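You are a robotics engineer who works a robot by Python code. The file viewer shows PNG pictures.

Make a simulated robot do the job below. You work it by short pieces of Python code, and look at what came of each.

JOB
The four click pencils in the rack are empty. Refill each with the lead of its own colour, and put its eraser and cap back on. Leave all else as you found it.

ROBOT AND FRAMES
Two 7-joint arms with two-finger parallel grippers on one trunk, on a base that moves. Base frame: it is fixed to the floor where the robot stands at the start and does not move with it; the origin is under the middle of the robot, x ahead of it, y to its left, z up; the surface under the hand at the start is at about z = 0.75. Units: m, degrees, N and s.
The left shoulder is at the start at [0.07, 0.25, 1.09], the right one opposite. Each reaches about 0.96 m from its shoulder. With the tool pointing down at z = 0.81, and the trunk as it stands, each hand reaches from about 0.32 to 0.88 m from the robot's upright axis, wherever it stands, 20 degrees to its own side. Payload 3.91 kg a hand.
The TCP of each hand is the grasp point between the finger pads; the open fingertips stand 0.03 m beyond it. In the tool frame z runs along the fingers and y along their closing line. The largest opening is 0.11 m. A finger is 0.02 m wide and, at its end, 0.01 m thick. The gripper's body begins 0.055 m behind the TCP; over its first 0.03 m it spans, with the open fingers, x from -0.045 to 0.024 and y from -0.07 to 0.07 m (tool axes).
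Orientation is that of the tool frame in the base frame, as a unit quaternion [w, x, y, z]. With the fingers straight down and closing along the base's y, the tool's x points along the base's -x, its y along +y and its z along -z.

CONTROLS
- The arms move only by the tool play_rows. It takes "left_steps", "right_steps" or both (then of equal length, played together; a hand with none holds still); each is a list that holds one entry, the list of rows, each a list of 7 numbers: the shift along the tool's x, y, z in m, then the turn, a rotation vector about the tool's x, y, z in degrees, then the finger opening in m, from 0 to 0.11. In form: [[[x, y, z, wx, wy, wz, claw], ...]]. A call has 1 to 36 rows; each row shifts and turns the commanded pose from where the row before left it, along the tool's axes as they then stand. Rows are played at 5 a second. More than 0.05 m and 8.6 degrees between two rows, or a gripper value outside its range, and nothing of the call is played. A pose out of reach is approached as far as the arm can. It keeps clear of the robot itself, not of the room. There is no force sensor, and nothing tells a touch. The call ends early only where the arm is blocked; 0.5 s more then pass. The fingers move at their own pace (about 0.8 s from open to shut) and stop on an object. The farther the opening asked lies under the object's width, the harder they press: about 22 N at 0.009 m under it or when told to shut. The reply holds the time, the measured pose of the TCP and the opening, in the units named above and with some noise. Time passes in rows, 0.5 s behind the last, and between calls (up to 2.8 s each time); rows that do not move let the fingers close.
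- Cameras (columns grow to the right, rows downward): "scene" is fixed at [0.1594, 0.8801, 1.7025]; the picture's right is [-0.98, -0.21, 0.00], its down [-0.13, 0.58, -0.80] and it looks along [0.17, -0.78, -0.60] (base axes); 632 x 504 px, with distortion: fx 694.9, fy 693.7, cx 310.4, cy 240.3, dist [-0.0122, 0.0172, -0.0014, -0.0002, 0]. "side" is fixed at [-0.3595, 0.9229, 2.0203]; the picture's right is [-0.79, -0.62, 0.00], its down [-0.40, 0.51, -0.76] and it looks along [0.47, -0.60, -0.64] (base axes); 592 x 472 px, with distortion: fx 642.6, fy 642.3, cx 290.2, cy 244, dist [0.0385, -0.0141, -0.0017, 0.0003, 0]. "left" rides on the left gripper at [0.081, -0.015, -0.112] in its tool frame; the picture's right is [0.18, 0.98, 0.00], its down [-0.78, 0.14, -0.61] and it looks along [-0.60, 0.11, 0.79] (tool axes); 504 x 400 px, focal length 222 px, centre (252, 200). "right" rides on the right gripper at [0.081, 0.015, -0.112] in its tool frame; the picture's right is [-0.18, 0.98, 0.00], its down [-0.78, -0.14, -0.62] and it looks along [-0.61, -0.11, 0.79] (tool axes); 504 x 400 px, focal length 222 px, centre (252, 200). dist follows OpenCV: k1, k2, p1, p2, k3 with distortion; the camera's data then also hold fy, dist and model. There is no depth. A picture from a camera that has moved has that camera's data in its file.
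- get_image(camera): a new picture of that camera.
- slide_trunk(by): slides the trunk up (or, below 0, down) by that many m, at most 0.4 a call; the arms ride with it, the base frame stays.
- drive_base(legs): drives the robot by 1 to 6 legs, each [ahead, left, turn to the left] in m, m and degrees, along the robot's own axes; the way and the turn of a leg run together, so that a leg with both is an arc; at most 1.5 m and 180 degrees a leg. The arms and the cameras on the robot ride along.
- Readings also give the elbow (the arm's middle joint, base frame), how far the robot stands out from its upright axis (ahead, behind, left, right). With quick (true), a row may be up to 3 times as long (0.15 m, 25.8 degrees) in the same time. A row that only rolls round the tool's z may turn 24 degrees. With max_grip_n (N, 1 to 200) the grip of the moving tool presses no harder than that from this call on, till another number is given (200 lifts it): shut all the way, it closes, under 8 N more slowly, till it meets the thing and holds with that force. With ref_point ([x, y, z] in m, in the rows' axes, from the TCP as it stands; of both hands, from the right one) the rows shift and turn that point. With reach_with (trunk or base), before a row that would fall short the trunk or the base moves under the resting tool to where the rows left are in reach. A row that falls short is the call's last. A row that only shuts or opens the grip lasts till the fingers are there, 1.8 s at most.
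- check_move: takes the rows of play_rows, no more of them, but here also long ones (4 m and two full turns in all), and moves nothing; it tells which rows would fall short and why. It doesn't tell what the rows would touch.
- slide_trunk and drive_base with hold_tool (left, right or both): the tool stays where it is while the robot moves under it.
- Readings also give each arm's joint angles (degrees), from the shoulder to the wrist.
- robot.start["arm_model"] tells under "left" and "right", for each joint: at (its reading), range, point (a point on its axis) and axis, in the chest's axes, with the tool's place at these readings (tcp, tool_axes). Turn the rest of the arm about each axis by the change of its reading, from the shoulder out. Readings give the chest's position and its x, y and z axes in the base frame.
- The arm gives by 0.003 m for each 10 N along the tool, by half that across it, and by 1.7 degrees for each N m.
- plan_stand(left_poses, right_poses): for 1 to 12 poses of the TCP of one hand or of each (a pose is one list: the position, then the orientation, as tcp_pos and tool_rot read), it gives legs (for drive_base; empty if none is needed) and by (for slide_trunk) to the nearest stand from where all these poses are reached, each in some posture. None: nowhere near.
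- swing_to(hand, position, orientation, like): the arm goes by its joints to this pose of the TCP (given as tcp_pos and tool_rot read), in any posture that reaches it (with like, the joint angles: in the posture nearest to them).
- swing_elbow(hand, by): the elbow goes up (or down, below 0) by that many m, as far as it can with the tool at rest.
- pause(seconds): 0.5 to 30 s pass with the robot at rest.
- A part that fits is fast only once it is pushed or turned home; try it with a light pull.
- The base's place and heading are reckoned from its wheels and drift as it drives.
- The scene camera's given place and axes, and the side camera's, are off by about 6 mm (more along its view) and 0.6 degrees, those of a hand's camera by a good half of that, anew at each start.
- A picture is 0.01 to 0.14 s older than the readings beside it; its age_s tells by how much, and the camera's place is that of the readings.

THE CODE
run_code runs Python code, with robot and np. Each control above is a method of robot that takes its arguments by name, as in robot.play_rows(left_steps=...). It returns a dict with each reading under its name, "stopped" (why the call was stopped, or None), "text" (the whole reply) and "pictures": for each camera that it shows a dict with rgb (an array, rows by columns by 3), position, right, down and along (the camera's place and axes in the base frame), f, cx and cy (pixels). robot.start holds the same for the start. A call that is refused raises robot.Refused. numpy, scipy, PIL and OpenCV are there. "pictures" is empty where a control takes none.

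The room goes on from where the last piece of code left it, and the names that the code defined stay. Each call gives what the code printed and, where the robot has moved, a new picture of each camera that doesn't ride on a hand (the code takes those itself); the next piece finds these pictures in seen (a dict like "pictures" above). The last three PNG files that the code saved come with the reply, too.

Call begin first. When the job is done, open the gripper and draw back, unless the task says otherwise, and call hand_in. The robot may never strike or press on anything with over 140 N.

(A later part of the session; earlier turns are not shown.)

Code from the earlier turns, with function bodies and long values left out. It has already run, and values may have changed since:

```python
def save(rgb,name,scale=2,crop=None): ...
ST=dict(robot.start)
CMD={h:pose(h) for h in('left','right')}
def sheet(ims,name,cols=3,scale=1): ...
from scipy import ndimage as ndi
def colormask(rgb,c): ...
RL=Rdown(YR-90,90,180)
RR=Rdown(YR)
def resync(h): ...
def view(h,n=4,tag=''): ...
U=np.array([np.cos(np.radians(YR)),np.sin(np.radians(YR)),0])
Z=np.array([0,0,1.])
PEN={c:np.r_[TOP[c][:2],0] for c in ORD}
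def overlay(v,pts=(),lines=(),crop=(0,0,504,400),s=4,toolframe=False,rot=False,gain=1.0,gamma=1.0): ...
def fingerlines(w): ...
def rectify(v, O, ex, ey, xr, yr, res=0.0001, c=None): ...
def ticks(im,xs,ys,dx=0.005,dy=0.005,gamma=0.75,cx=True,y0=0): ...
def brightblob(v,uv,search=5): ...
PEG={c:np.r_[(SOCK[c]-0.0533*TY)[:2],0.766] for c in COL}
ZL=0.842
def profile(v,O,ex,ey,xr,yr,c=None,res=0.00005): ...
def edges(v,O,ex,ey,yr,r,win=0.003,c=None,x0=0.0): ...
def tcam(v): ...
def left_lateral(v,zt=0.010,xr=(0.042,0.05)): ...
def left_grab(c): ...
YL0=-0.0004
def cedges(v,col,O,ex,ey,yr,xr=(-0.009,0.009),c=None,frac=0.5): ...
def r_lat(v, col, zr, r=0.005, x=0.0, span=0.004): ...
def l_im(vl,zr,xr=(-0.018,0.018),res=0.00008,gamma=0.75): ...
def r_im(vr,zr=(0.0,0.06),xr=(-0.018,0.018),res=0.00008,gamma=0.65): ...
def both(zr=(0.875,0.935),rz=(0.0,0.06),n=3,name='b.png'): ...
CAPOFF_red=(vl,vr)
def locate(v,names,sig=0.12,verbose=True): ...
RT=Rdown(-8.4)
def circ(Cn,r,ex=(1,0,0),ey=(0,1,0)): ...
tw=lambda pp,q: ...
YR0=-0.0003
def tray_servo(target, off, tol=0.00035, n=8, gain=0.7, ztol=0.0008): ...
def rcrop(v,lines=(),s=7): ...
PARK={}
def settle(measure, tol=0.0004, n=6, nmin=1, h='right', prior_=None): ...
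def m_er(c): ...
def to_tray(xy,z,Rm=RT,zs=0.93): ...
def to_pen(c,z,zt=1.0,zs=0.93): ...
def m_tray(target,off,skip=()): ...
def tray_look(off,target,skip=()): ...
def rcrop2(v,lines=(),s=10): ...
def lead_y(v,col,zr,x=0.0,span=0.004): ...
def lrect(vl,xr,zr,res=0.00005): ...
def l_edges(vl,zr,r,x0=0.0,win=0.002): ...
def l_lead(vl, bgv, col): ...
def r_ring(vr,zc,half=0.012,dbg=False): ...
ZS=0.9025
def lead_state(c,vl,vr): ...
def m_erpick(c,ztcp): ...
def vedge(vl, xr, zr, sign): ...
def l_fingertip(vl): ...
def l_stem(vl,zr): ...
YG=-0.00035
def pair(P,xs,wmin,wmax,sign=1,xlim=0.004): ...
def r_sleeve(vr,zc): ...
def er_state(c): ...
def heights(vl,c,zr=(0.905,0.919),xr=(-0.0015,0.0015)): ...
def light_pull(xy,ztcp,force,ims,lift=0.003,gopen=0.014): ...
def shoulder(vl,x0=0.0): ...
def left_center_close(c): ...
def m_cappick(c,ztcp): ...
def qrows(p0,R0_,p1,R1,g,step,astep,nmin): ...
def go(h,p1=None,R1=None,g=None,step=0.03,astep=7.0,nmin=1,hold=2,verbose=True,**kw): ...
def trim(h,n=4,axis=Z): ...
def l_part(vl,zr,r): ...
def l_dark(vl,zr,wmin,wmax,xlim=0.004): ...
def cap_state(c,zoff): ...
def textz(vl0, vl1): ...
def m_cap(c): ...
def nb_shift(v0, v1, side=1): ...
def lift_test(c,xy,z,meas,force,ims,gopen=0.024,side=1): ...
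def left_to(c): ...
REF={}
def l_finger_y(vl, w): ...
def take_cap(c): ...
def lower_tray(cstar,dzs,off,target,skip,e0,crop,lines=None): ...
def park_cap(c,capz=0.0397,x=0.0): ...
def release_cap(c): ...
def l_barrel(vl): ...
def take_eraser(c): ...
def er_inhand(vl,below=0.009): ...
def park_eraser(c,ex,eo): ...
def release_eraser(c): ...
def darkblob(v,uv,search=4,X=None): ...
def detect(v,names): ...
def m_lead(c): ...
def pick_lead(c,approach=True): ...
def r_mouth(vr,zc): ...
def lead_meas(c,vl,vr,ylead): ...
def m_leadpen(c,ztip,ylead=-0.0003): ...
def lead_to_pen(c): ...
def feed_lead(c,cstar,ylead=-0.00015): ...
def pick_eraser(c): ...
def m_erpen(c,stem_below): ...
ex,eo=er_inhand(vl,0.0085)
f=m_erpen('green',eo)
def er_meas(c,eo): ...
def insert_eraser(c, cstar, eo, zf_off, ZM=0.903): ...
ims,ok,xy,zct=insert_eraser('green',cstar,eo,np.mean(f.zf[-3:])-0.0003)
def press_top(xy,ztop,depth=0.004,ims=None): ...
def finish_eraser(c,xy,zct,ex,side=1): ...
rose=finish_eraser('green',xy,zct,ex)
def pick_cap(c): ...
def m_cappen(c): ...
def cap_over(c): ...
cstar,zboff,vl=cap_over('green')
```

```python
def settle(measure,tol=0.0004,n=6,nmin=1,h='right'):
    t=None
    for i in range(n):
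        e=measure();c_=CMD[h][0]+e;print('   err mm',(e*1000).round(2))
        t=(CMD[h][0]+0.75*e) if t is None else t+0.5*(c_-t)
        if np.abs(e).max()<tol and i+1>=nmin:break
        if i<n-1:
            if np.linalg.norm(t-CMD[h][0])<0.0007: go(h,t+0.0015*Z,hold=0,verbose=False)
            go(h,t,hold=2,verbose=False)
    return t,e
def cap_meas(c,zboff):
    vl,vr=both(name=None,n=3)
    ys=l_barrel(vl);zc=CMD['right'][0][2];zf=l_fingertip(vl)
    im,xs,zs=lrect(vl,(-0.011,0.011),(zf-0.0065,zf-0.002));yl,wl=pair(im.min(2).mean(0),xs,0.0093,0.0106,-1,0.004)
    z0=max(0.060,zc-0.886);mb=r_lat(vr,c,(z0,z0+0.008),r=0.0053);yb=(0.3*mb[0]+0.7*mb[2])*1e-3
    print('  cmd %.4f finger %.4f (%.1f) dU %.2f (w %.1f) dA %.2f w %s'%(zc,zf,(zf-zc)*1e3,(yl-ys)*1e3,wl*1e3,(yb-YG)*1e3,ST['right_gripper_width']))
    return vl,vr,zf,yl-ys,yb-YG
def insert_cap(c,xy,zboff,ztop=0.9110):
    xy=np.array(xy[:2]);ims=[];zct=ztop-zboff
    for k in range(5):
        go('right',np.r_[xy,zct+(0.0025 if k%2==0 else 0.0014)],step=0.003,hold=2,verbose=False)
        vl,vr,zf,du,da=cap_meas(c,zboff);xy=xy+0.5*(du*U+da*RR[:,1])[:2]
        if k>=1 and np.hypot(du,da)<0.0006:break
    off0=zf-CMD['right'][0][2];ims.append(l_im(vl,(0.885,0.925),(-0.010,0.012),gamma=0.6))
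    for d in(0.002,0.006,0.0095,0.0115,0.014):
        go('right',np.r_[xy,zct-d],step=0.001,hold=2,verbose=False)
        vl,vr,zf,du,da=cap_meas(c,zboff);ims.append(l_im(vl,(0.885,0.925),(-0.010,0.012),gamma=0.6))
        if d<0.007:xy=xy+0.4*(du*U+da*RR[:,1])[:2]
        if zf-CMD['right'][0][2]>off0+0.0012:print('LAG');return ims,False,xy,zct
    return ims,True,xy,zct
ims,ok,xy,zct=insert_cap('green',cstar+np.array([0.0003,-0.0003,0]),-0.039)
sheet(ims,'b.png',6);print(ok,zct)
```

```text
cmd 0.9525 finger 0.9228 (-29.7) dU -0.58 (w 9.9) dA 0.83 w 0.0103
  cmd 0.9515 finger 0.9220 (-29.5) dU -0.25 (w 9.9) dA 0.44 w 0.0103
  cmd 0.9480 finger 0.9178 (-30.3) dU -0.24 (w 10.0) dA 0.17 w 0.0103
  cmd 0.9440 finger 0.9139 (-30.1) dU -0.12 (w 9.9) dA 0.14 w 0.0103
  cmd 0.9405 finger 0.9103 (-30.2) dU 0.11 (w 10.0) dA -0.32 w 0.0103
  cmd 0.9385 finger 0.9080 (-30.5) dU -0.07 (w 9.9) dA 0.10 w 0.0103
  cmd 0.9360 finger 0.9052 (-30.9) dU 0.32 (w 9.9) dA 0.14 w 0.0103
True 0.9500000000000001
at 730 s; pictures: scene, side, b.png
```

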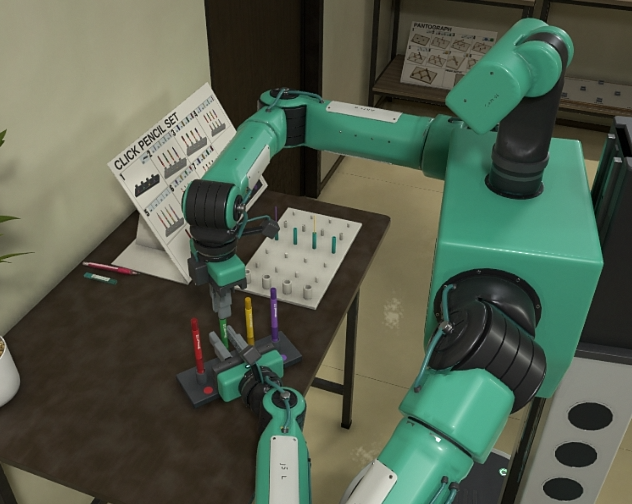

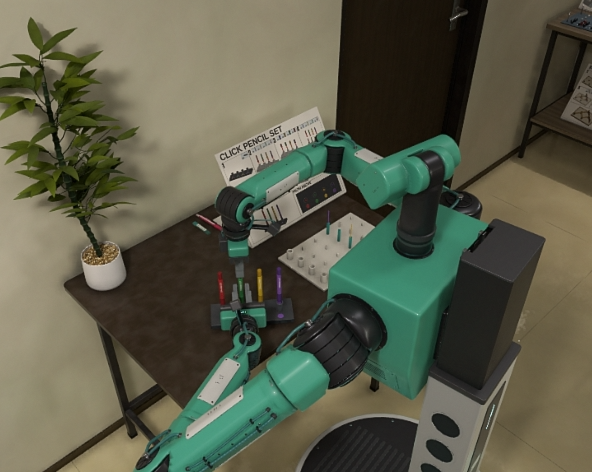

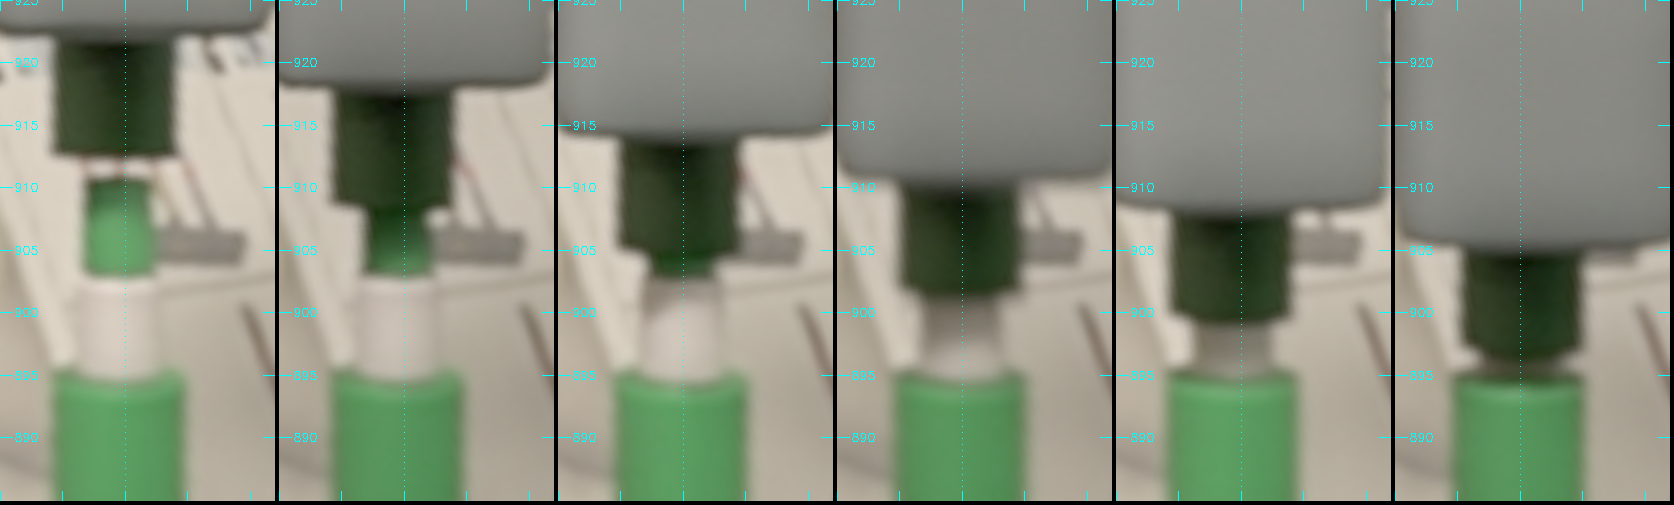

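```python
def finish_cap(c,xy,zct,side=1):
    ims=[]
    go('right',np.r_[xy,zct-0.0172],step=0.001,hold=2,verbose=False)
    go('right',g=0.024,hold=3,verbose=False)
    go('right',np.r_[xy,0.962],step=0.008,hold=2,verbose=False)
    H=lambda v:heights(v,c,(0.910,0.919),(l_barrel(v)-0.003,l_barrel(v)-0.001))
    vl=view('left',4);h=H(vl);print('seated',h,'was',H(REF[c+'_cap']));ims.append(l_im(vl,(0.885,0.92),(-0.010,0.012)))
    assert h[2]<22.3
    pxy=np.r_[xy,0]
    press_top(pxy,h[0]*1e-3-0.0004,0.005,ims)
    rose=lift_test(c,pxy,0.9345,m_cap(c),3,ims,0.024,side)
    go('right',g=0.024,hold=3,verbose=False)
    go('right',np.r_[xy,0.962],step=0.008,hold=1,verbose=False)
    press_top(pxy,h[0]*1e-3-0.0004,0.0045)
    vl=view('left',4);print('after',H(vl),l_barrel(vl));ims+=[l_im(vl,(0.885,0.92),(-0.010,0.012)),l_im(REF[c+'_cap'],(0.885,0.92),(-0.010,0.012))]
    sheet(ims,'b.png',6);return rose
rose=finish_cap('green',xy,zct);print(rose)
```

```text
seated (np.float64(915.15), np.float64(894.04), np.float64(21.11)) was (np.float64(914.68), np.float64(893.49), np.float64(21.19))
  press: free offset -29.8, cmd 0.9395 finger 0.9145 lag 4.7
    [-1.62  9.93 -1.28  9.65]
   err mm [ 0.8  -0.82 -0.  ]
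    [ 0.07 10.1   0.42 10.05]
   err mm [-0.38  0.39  0.  ]
right at [0.4872 0.0544 0.9354] err mm [0.6 0.4 0.9] ang [-0.21 -0.09  0.11] w 0.0102 t 749.3
pencil rose (np.float64(2.4), np.float64(0.9), 0.99) finger rose 2.7 neighbour (np.float64(0.0), np.float64(0.0))
  press: free offset -28.7, cmd 0.9389 finger 0.9144 lag 4.1
after (np.float64(915.16), np.float64(893.81), np.float64(21.34)) -0.0001532979907641161
2.4
at 763 s; pictures: scene, side, b.png
```

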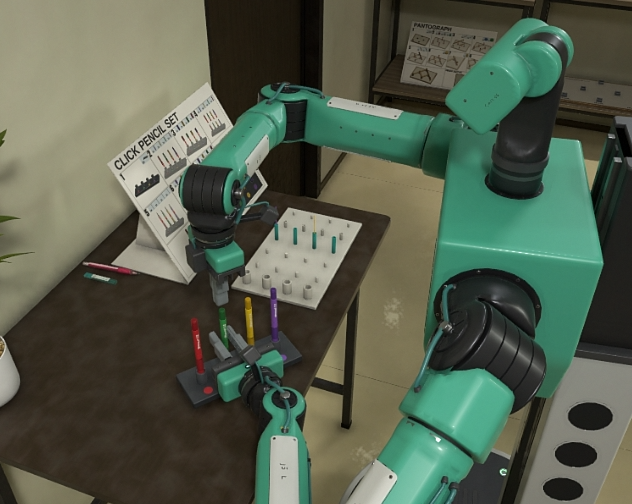

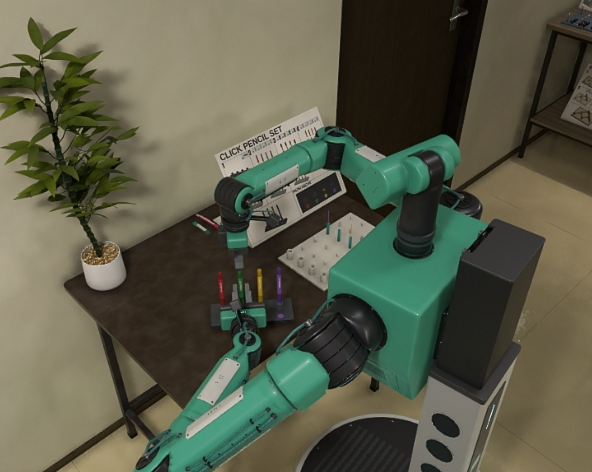

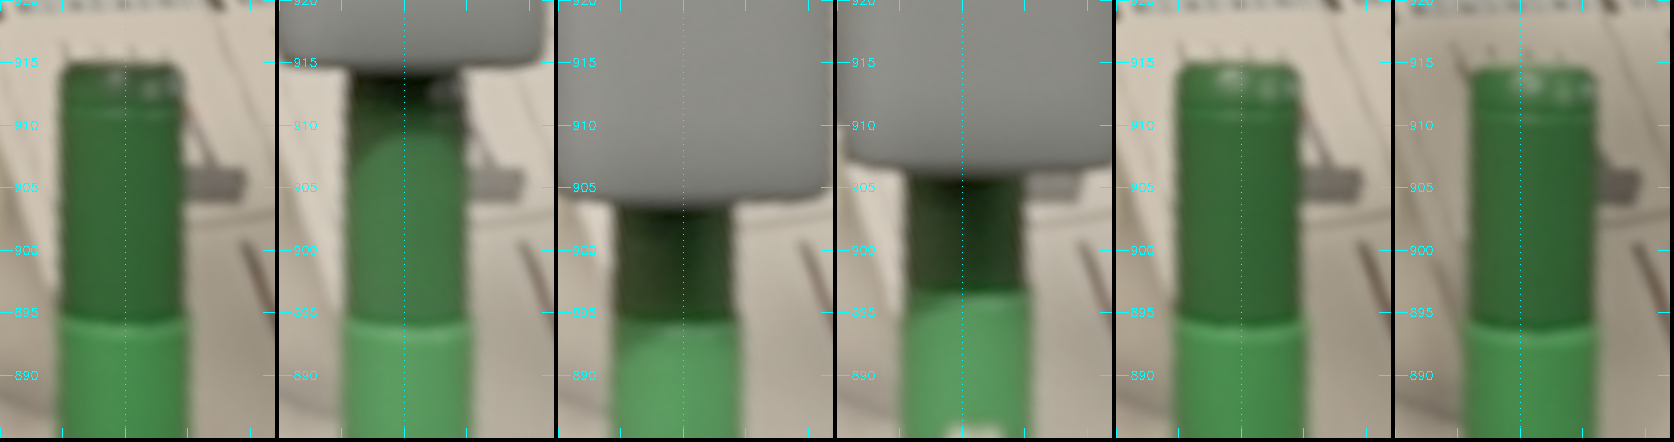

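```python
YL1=0.0001
def left_center_close(c):
    def f():
        v=view('left',3);y,w=left_lateral(v);print('   barrel y %.2f w %.2f'%(y*1e3,w*1e3));assert 0.0095<w<0.0118
        return (y-YL1)*RL[:,1]
    settle(f,tol=0.0004,n=7,h='left')
    go('left',g=0.0,hold=8,max_grip_n=15)
    assert 0.0100<ST['left_gripper_width']<0.0113
    v=view('left',4);print(left_lateral(v));return v
go('right',np.r_[CMD['right'][0][:2],1.0],g=0.026,hold=0,verbose=False)
REF['yellow_cap']=left_to('yellow')
print(heights(REF['yellow_cap'],'yellow',(0.909,0.92),(-0.003,-0.001)))
save(REF['yellow_cap']['rgb'],'l.png',3,(60,0,460,240))
vl,vr=take_cap('yellow')
print(heights(vl,'yellow',(0.906,0.914)))
```

```text
left at [0.4086 0.0627 0.8421] err mm [-0.3  0.6  0.1] ang [-0.03 -0.07  0.29] w 0.0336 t 766.7
 trim left [-0.  -0.7  0.2] [-0.03 -0.12  0.18]
left at [0.4429 0.0266 0.8417] err mm [-0.9  0.3 -0.3] ang [-0.   -0.    0.11] w 0.0336 t 772.0
[37.4, 46.6, -82.2, 132.1, -47.2, -37.3, -90.3] [0.2474, 0.5275, 0.8564]
   barrel y -0.31 w 10.80
   err mm [ 0.29  0.29 -0.  ]
left at [0.4431 0.0265 0.8413] err mm [-0.7  0.2 -0.7] ang [-0.23 -0.34 -0.14] w 0.0106 t 774.8
(np.float64(0.00043337592953657115), np.float64(0.011109859027293612))
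(np.float64(915.16), np.float64(894.32), np.float64(20.83))
 trim right [ 0.4 -0.2 -0.1] [ 0.01 -0.03  0.11]
right at [0.4515 0.0205 0.9336] err mm [0.9 0.4 0.1] ang [0.   0.   0.01] w 0.026 t 783.5
    [-2.41  9.32 -1.48  9.85] finger -1.42 w 20.1 barrel 0.30
   err mm [-0.09 -2.38 -0.  ]
    [-0.08  9.32  0.52  9.95] finger 0.17 w 19.8 barrel 0.28
   err mm [-0.44  0.29  0.  ]
right at [0.4514 0.0183 0.933 ] err mm [ 0.9 -0.  -0.5] ang [ 0.3  -0.13  0.01] w 0.0102 t 787.3
right at [0.4509 0.0192 0.9565] err mm [ 0.6  0.8 -1. ] ang [-0.06 -0.15  0.01] w 0.0102 t 793.2
(np.float64(911.36), np.float64(895.02), np.float64(16.34))
at 793 s; pictures: scene, side, l.png, b.png
```

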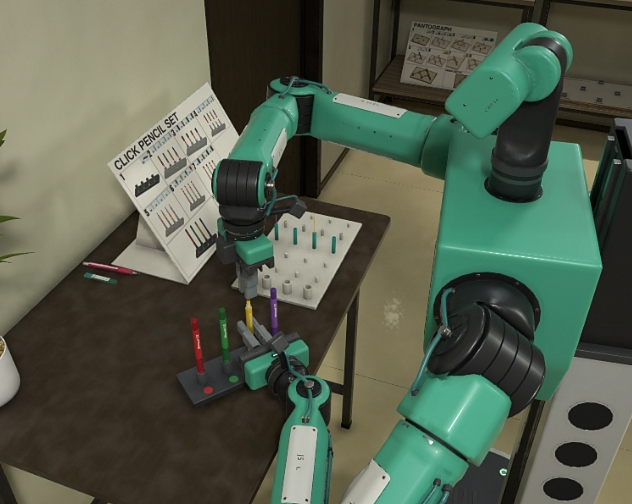

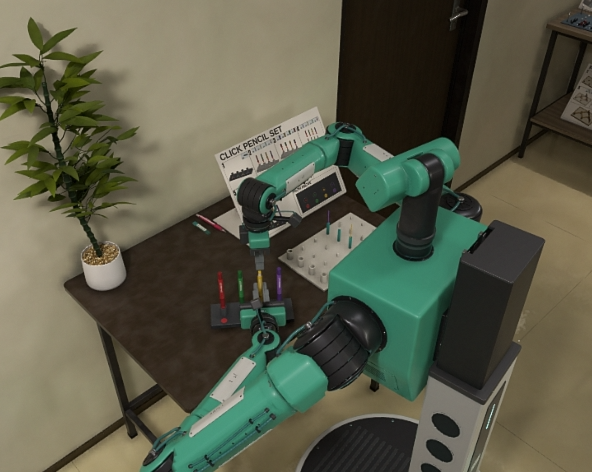

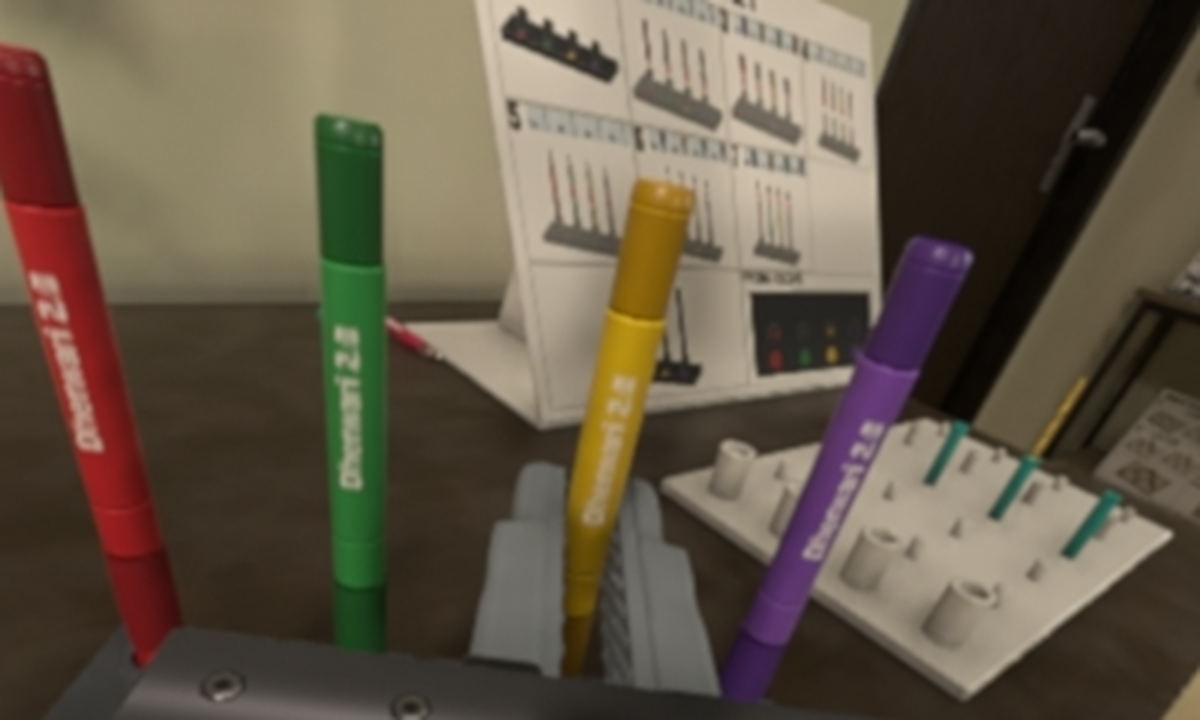

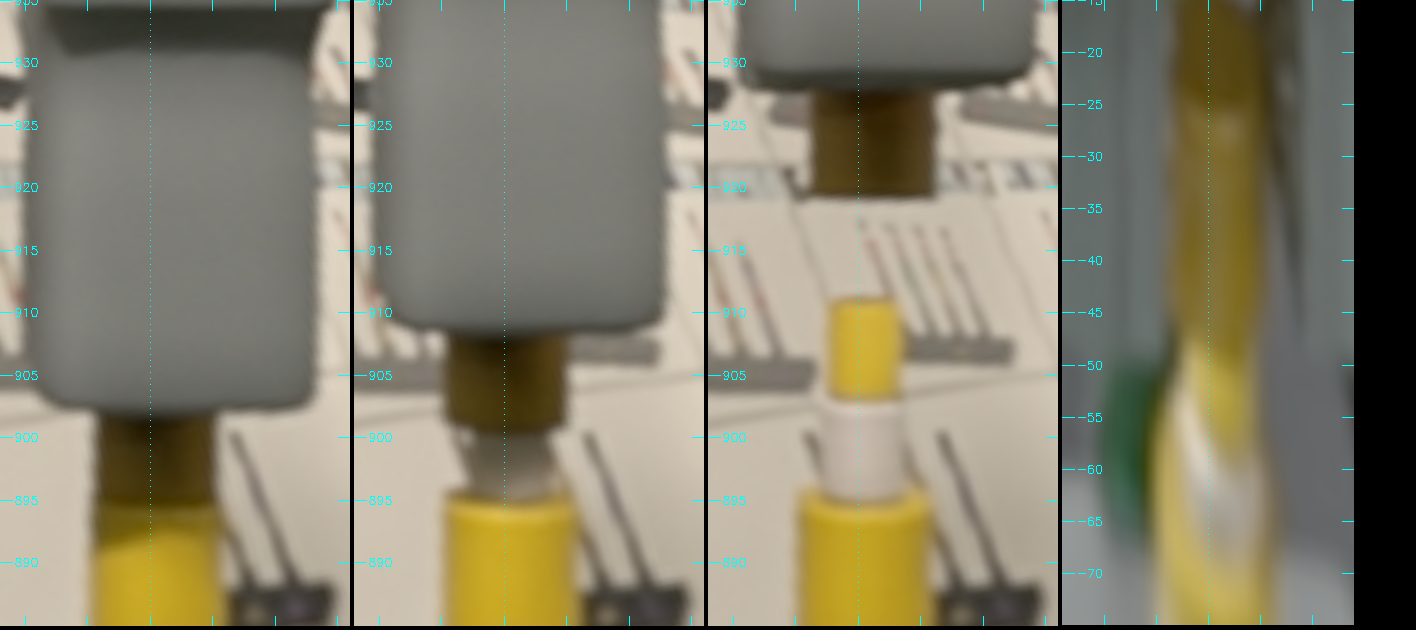

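```python
def l_barrel_c(vl,c):
    P,xs=profile(vl,(0,YL0,0.010),(0,1,0),(1,0,0),(-0.011,0.011),(0.8865-ZL,0.892-ZL),tcam(vl))
    m=colormask(P,c)/(P.mean(1)+20)*100
    return pair(m,xs,0.0098,0.012,1,0.004)
for c in('red','green','yellow'):
    v=CAPOFF_red[0] if c=='red' else REF[c+'_er'];print(c,l_barrel_c(v,c),l_barrel(v),l_edges(v,(0.8965,0.9005),0.0035),l_edges(v,(0.9045,0.909),0.003))
CUR='yellow'
_lb=l_barrel
def l_barrel(vl): return l_barrel_c(vl,CUR)[0]-0.00005
ok=park_cap('yellow',0.0388,0.0006);print(ok)
```

```text
red (np.float64(0.00014999999999993317), np.float64(0.00989999999999994)) 7.564239003649842e-05 (np.float64(7.19763744800434e-05), np.float64(0.006749646674953333)) (np.float64(3.634799769890325e-05), np.float64(0.005806462143313583))
green (np.float64(0.0004749999999999312), np.float64(0.00984999999999994)) 0.0004310496605600476 (np.float64(0.00010083088602230814), np.float64(0.006191267404621007)) (np.float64(0.0006239247171683693), np.float64(0.006660245865534596))
yellow (np.float64(0.00042499999999993064), np.float64(0.00984999999999994)) 0.000734407420821239 (np.float64(0.0002823059028865759), np.float64(0.008739991238996502)) (np.float64(0.00046485637178620993), np.float64(0.005638493925364432))
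right at [ 0.4002 -0.4565  0.8209] err mm [2.5 1.  0.1] ang [0.13 0.22 0.02] w 0.0102 t 801.9
 locate 3 ['sock_r', 'sock_y', 'sock_g'] maxres 0.03 corr [ 1.01  0.37  0.35  0.02 -0.   -0.07]
[ -0.8791  -0.432  -13.3354]
   err mm [0.87 0.56 0.58]
   err mm [-0.63 -0.62  0.26]
   err mm [-0.18 -0.52  0.01]
  at 3 [-0.03  0.31  0.48] read z 0.8054 cmd z 0.805
  at 3 [ 0.32 -0.14 -1.62] read z 0.8019 cmd z 0.8028
  at 3 [-0.32 -0.75 -4.1 ] read z 0.8007 cmd z 0.8005
  at 3 [-0.44 -0.49 -6.45] read z 0.7986 cmd z 0.7978
True
at 812 s; pictures: scene, side, r.png
```

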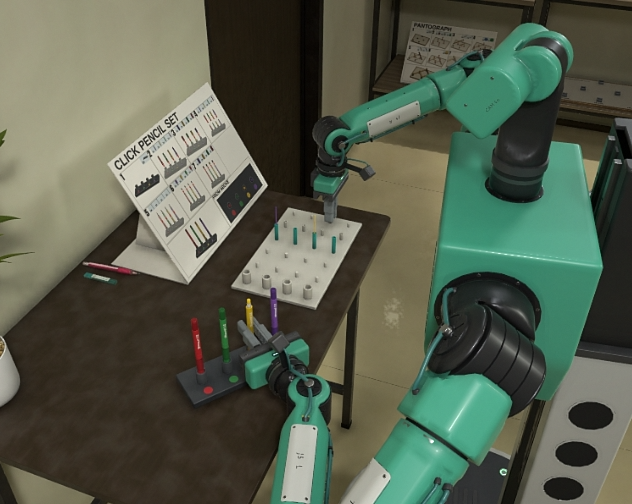

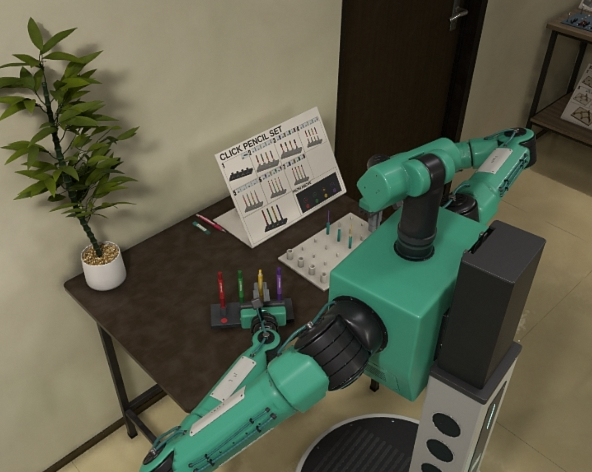

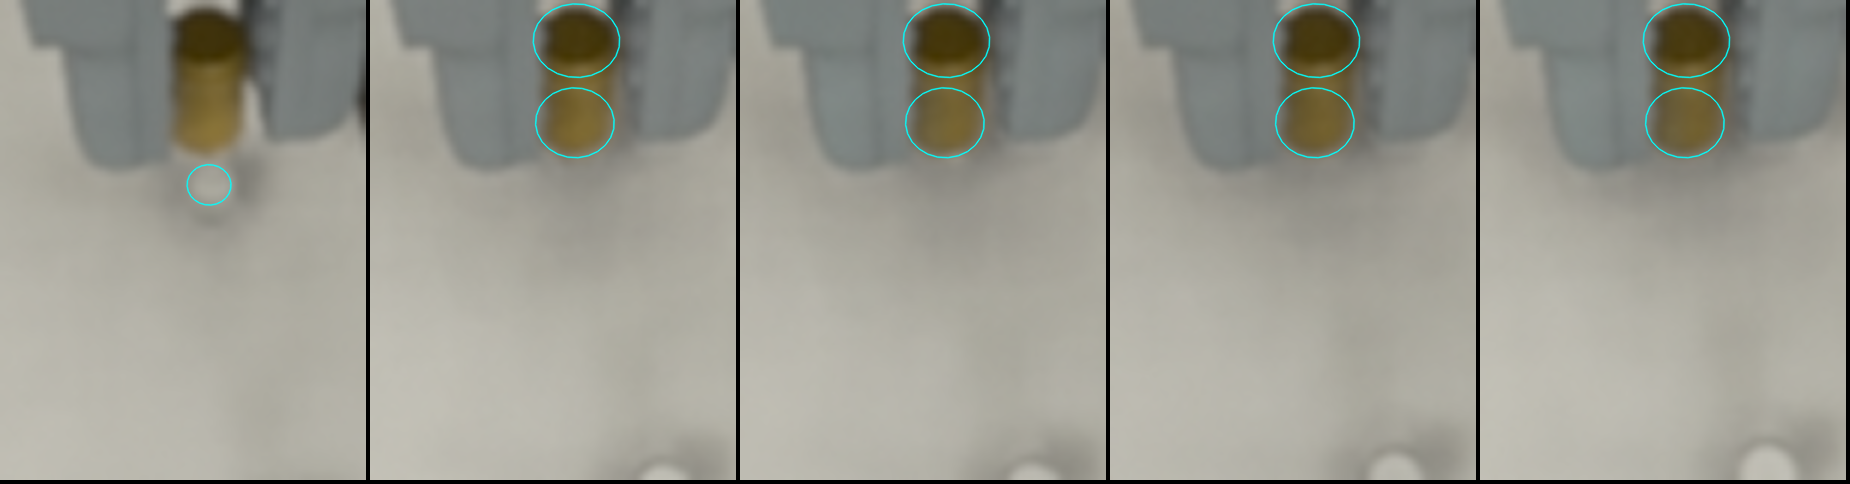

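```python
def l_barrel_c(vl,c):
    P,xs=profile(vl,(0,YL0,0.010),(0,1,0),(1,0,0),(-0.011,0.011),(0.8865-ZL,0.892-ZL),tcam(vl))
    m=colormask(P,c)/(P.mean(1)+20)*100
    return pair(m,xs,0.0088,0.012,1,0.004)
print([l_barrel_c(REF[c+'_er'],c) for c in('green','yellow')])
im0=release_cap('yellow')
ims,vl=take_eraser('yellow')
ex,eo=er_inhand(vl)
sheet([im0]+ims,'b.png',5)
```

```text
[(np.float64(0.0004749999999999312), np.float64(0.00984999999999994)), (np.float64(0.00042499999999993064), np.float64(0.00984999999999994))]
  at 3 [-0.88 -0.4  23.13] read z 0.8294 cmd z 0.8278
right at [0.449  0.0191 0.955 ] err mm [-1.6 -1.   0. ] ang [-0.06 -0.15  0.01] w 0.0181 t 823.3
 trim right [-0.2  0.5 -0.6] [-0.06 -0.15  0.01]
right at [0.4505 0.0196 0.9346] err mm [0.2 1.1 0.1] ang [-0.06 -0.15  0.01] w 0.0181 t 828.5
    [-1.17  5.64 -1.18  5.65] finger 0.19 w 19.9 barrel 0.27 tip 0.9036
   err mm [ 0.55 -0.69 -0.65]
    [-0.59  5.75 -0.6   5.7 ] finger 0.33 w 19.9 barrel 0.27 tip 0.9029
   err mm [ 0.25 -0.17  0.03]
right at [0.4514 0.0186 0.9348] err mm [0.7 0.7 0.8] ang [-0.21 -0.09  0.11] w 0.005 t 833.8
right at [0.4512 0.0188 0.9481] err mm [0.4 0.9 0.2] ang [-0.17 -0.19  0.11] w 0.005 t 838.0
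stem y 0.65 w 3.2 finger 0.29 (w 20.0) sticks out 8.4
at 839 s; pictures: scene, side, b.png
```

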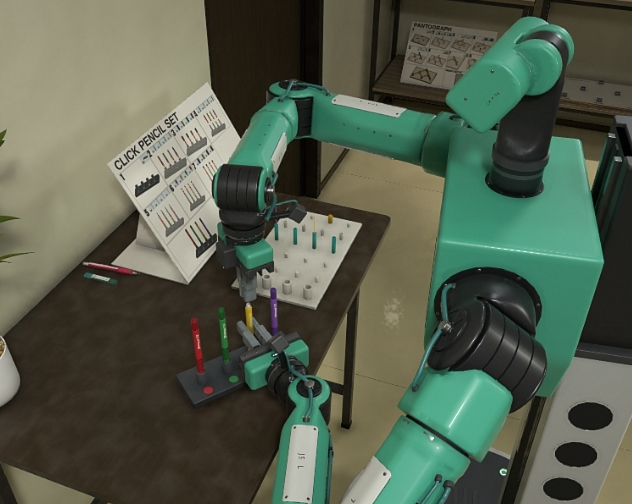

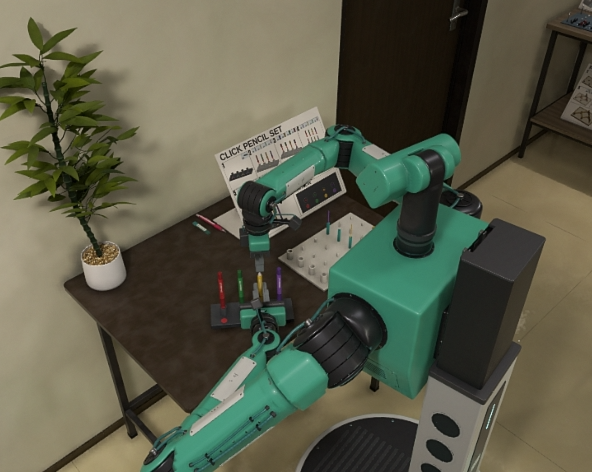

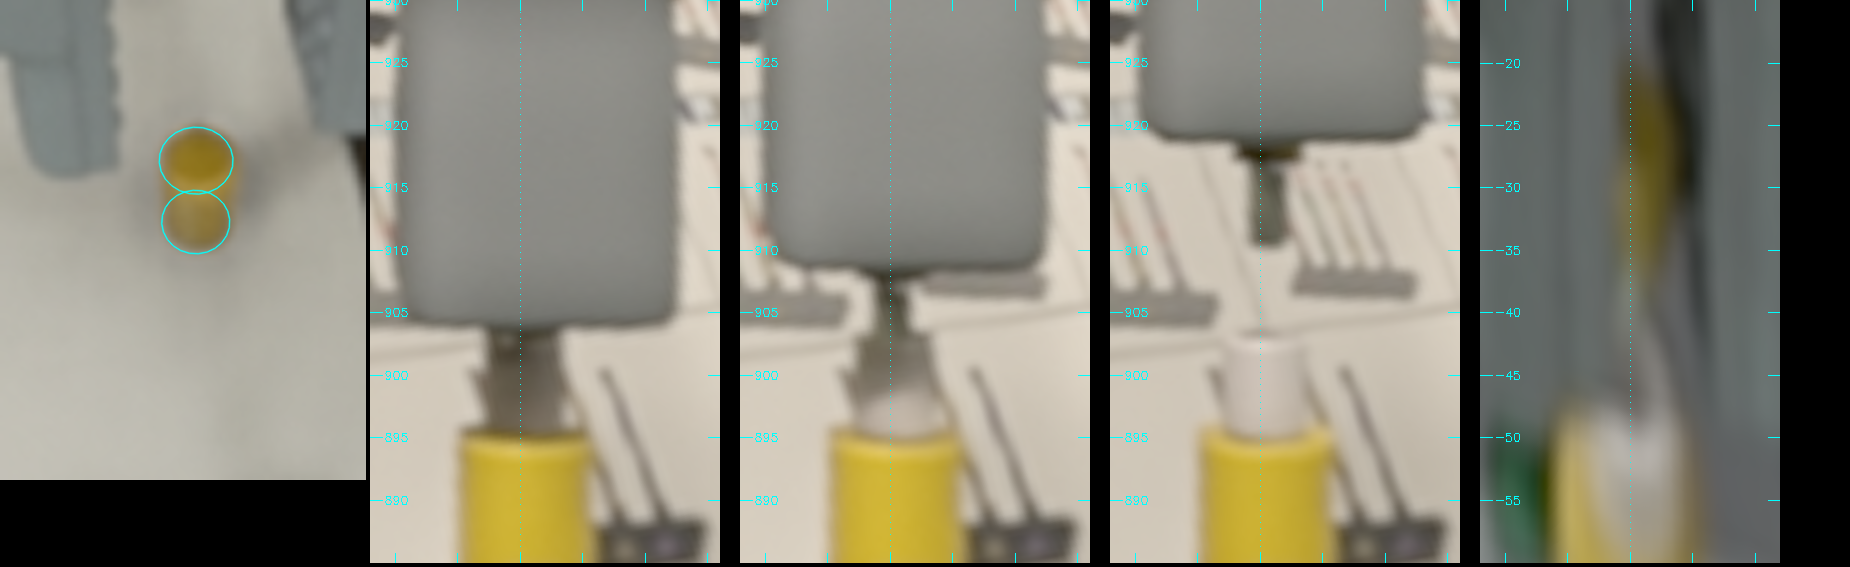

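```python
ok=park_eraser('yellow',0.0003,eo);print(ok)
```

```text
right at [ 0.4051 -0.4064  0.8245] err mm [-0.3 -1.7 -1.7] ang [ 0.24 -0.1   0.12] w 0.005 t 847.8
 locate 4 ['sock_r', 'sock_y', 'sock_g', 'sock_p'] maxres 0.3 corr [ 0.4  -1.5  -0.19 -0.02 -0.04 -0.09]
[-0.0898  1.4789 -8.901 ]
   err mm [-1.22 -0.71 -1.04]
   err mm [-0.04  0.29 -0.14]
   err mm [ 0.22 -0.51 -0.65]
   err mm [-0.72  0.24  0.01]
   err mm [ 0.31 -0.47 -0.17]
  at 3 [0.13 0.09 1.61] read z 0.8144 cmd z 0.814
  at 3 [-0.34  0.44  0.68] read z 0.8137 cmd z 0.812
  at 3 [ 0.05  0.31 -1.95] read z 0.8106 cmd z 0.81
  at 3 [ 0.07  0.23 -4.45] read z 0.8087 cmd z 0.8072
True
at 860 s; pictures: scene, side, r.png
```

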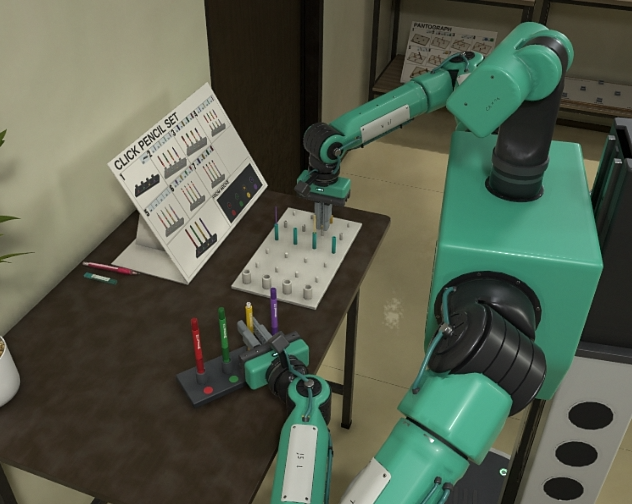

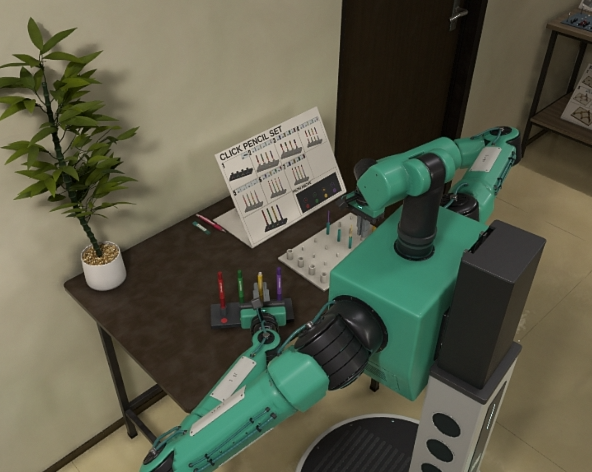

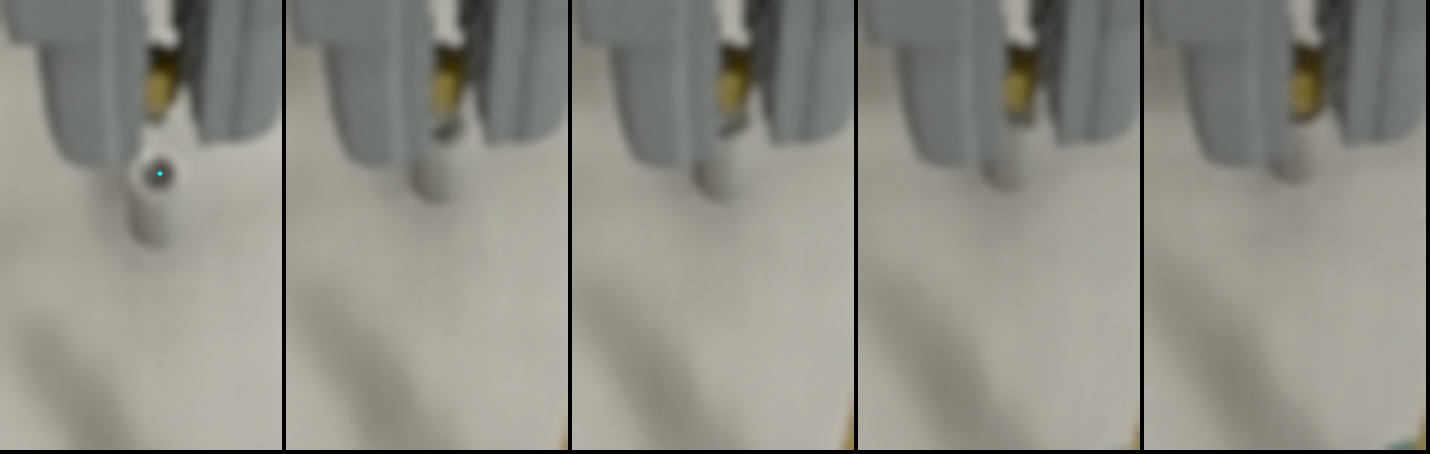

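```python
go('right',CMD['right'][0]-0.001*Z,step=0.001,hold=1,verbose=False)
im0=release_eraser('yellow')
ims=pick_lead('yellow')
sheet([im0]+ims,'r.png',4)
```

```text
at 3 [ 0.17  0.59 12.68] read z 0.8263 cmd z 0.8262
  at 2 [ 0.46 -1.67  7.68] read z 0.8846 cmd z 0.885
right at [ 0.4137 -0.3507  0.8564] err mm [0.8 0.1 0.4] ang [-0.17 -0.15  0.29] w 0.016 t 868.0
    model -0.71 seen -0.56 26 2 dz -0.7
   err mm [-0.55  0.12  0.  ]
    model -0.84 seen -0.58 26 2 dz -1.0
   err mm [-0.56  0.14  0.  ]
    model -0.12 seen 0.23 32 2 dz -1.4
   err mm [ 0.15 -0.54  0.  ]
    model 0.18 seen 0.4 30 2 dz -1.3
   err mm [ 0.4  -0.01  0.  ]
right at [ 0.413  -0.3506  0.8571] err mm [0.7 0.3 1.1] ang [0.   0.   0.21] w 0.0012 t 876.5
right at [ 0.411  -0.3505  0.9768] err mm [-1.5  0.4  0.8] ang [0.   0.   0.21] w 0.0012 t 882.4
(0.052, 0.065) (np.float64(-0.0003777106599633821), np.float64(21.74088221136129))
(0.08, 0.094) (np.float64(-0.0005295772238639762), np.float64(23.362646167683152))
at 883 s; pictures: scene, side, r.png
```

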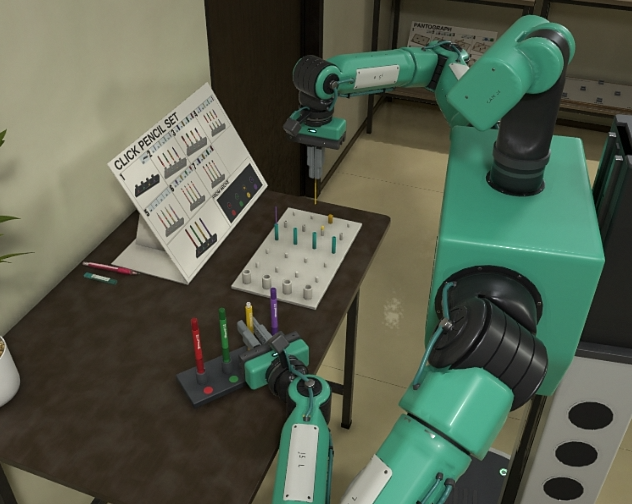

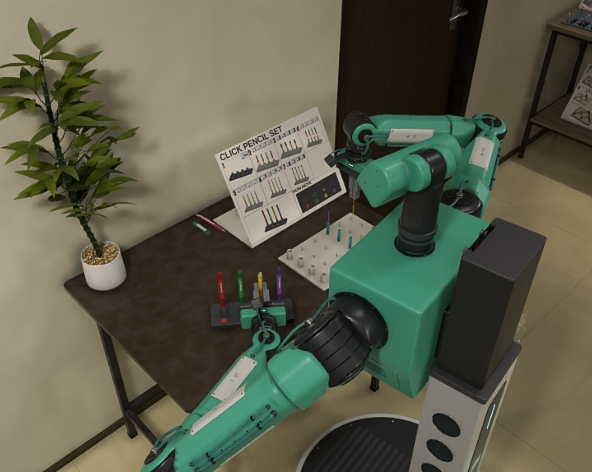

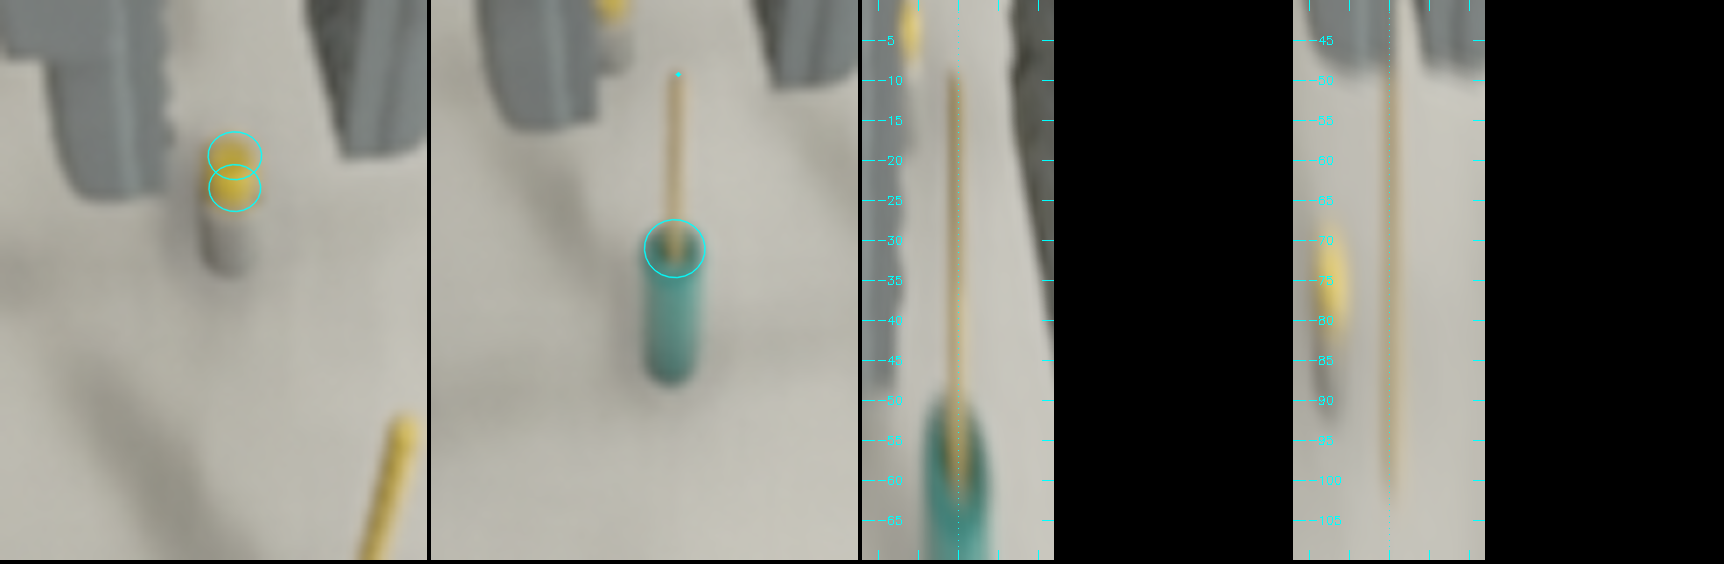

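```python
lead_to_pen('yellow')
vl,vr=both(zr=(0.885,0.935),rz=(0.08,0.13),n=4,name='a.png')
e=m_leadpen('yellow',0.9068)();print(e);assert np.abs(e[:2]).max()<0.004 and -0.013<e[2]<-0.003
go('right',CMD['right'][0]+e,step=0.003,hold=2)
cstar,e=settle(m_leadpen('yellow',0.9068),tol=0.00055,n=7,nmin=4)
print(cstar-PEN['yellow'])
vl,vr=both(zr=(0.885,0.935),rz=(0.075,0.125),n=4)
```

```text
right at [0.4506 0.0169 1.0129] err mm [ 0.3 -1.5  0.9] ang [0.   0.   0.11] w 0.0012 t 891.1
    cmd z 1.0120 L barrel 0.35 lead 1.27 top 1.19 tip z 0.9150 pk 62| R ring 1.20 (w 7.9 n 139) mouth 1.55 (w 8.5)
[-0.0005  0.0018 -0.0082]
right at [0.4495 0.0201 1.0039] err mm [-0.3 -0.2  0.1] ang [0.   0.   0.01] w 0.0012 t 893.1
    cmd z 1.0038 L barrel 0.32 lead 0.88 top 0.74 tip z 0.9063 pk 63| R ring -1.85 (w 7.9 n 146) mouth -1.70 (w 8.5)
   err mm [ 1.43 -0.67  0.5 ]
    cmd z 1.0042 L barrel 0.35 lead -0.06 top -0.17 tip z 0.9067 pk 61| R ring -0.70 (w 8.0 n 144) mouth -0.93 (w 7.2)
   err mm [ 0.06 -0.65  0.1 ]
    cmd z 1.0042 L barrel 0.35 lead 0.37 top 0.24 tip z 0.9065 pk 62| R ring -0.40 (w 8.3 n 163) mouth -0.33 (w 8.1)
   err mm [ 0.06 -0.03  0.3 ]
    cmd z 1.0044 L barrel 0.35 lead 0.88 top 0.73 tip z 0.9072 pk 61| R ring -0.75 (w 7.4 n 167) mouth -0.40 (w 8.1)
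   err mm [ 0.57  0.17 -0.4 ]
    cmd z 1.0042 L barrel 0.35 lead 0.55 top 0.41 tip z 0.9069 pk 62| R ring 0.20 (w 7.9 n 168) mouth -0.28 (w 7.9)
   err mm [-0.04  0.33 -0.1 ]
[0.0004 0.0005 1.0042]
at 899 s; pictures: scene, side, a.png, b.png
```

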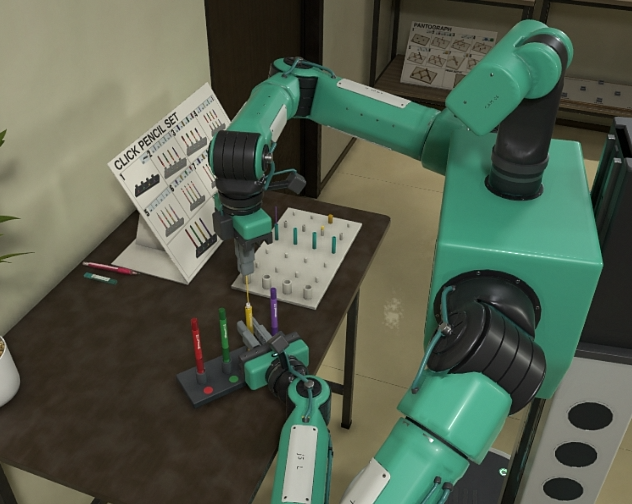

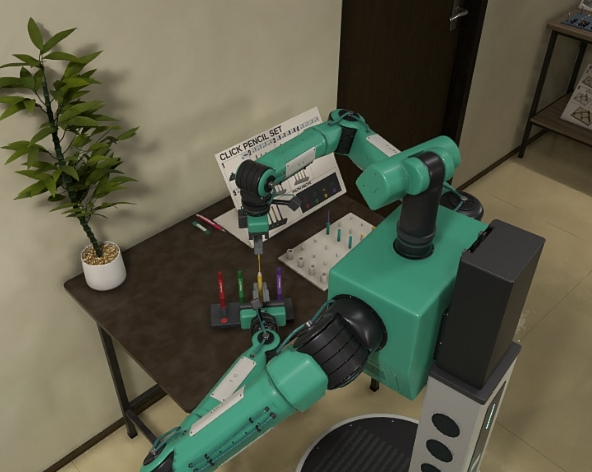

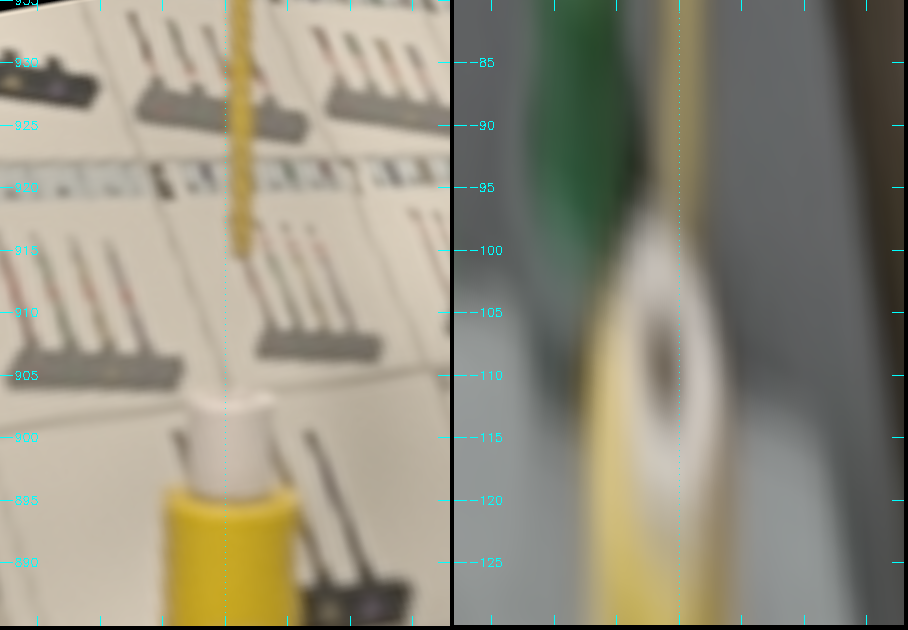

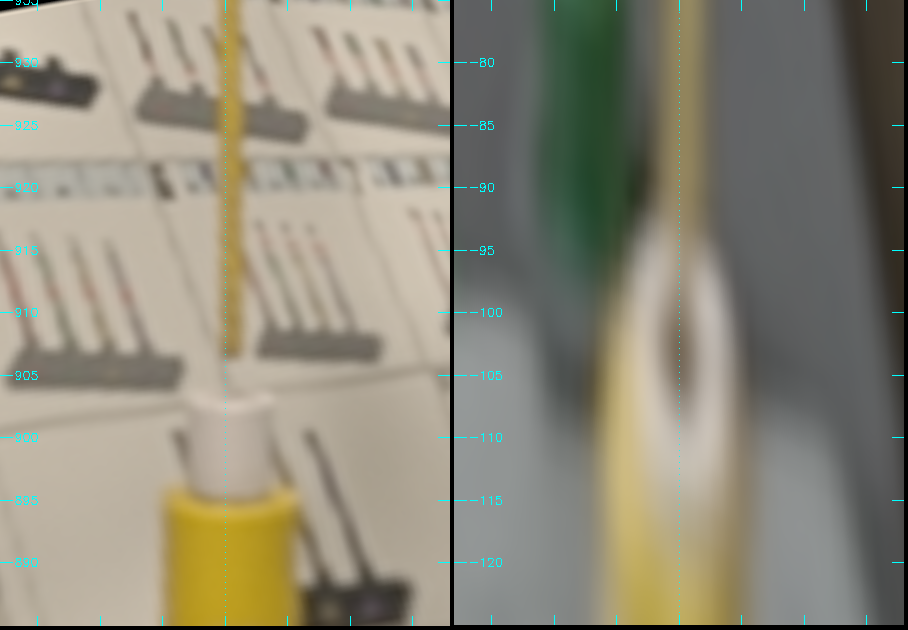

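```python
def feed_and_release(c,cstar,ylead):
    ims,ok=feed_lead(c,cstar,ylead)
    if ok:
        vl,vr=both(name=None);ims+=[l_im(vl,(0.89,0.93),(-0.008,0.008))]
        go('right',g=0.014,hold=4)
        vl,vr=both(name=None);ims+=[l_im(vl,(0.89,0.93),(-0.008,0.008)),r_im(vr,(0.035,0.075),(-0.008,0.008))]
    sheet(ims,'b.png',9);return ok
print(feed_and_release('yellow',cstar,-0.00025))
```

```text
cmd z 1.0016 L barrel 0.35 lead -0.03 top -0.14 tip z 0.9050 pk 62| R ring 0.20 (w 7.4 n 73) mouth -0.28 (w 7.8)
    cmd z 0.9996 L barrel 0.32 lead 0.50 top 0.38 tip z 0.9040 pk 61| R ring -0.25 (w 7.9 n 131) mouth -0.33 (w 7.9)
    cmd z 0.9976 L barrel 0.32 lead -0.25 top -0.36 tip z 0.9036 pk 62| R ring -0.95 (w 7.4 n 62) mouth -1.23 (w 7.8)
    cmd z 0.9941 L barrel 0.32 lead -0.12 top -0.24 tip z 0.9036 pk 62| R ring -0.65 (w 7.5 n 155) mouth -1.18 (w 7.6)
    cmd z 0.9861 L barrel 0.32 lead -0.47 top -0.60 tip z 0.9035 pk 63| R ring -0.35 (w 7.5 n 61) mouth -0.28 (w 7.6)
    cmd z 0.9721 L barrel 0.30 lead -0.01 top -0.15 tip z 0.9035 pk 64| R ring -0.85 (w 7.5 n 151) mouth -0.58 (w 7.9)
right at [0.4506 0.0196 0.9595] err mm [-0.5  0.3  1.4] ang [-0.11 -0.04  0.11] w 0.014 t 913.1
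True
at 914 s; pictures: scene, side, b.png
```

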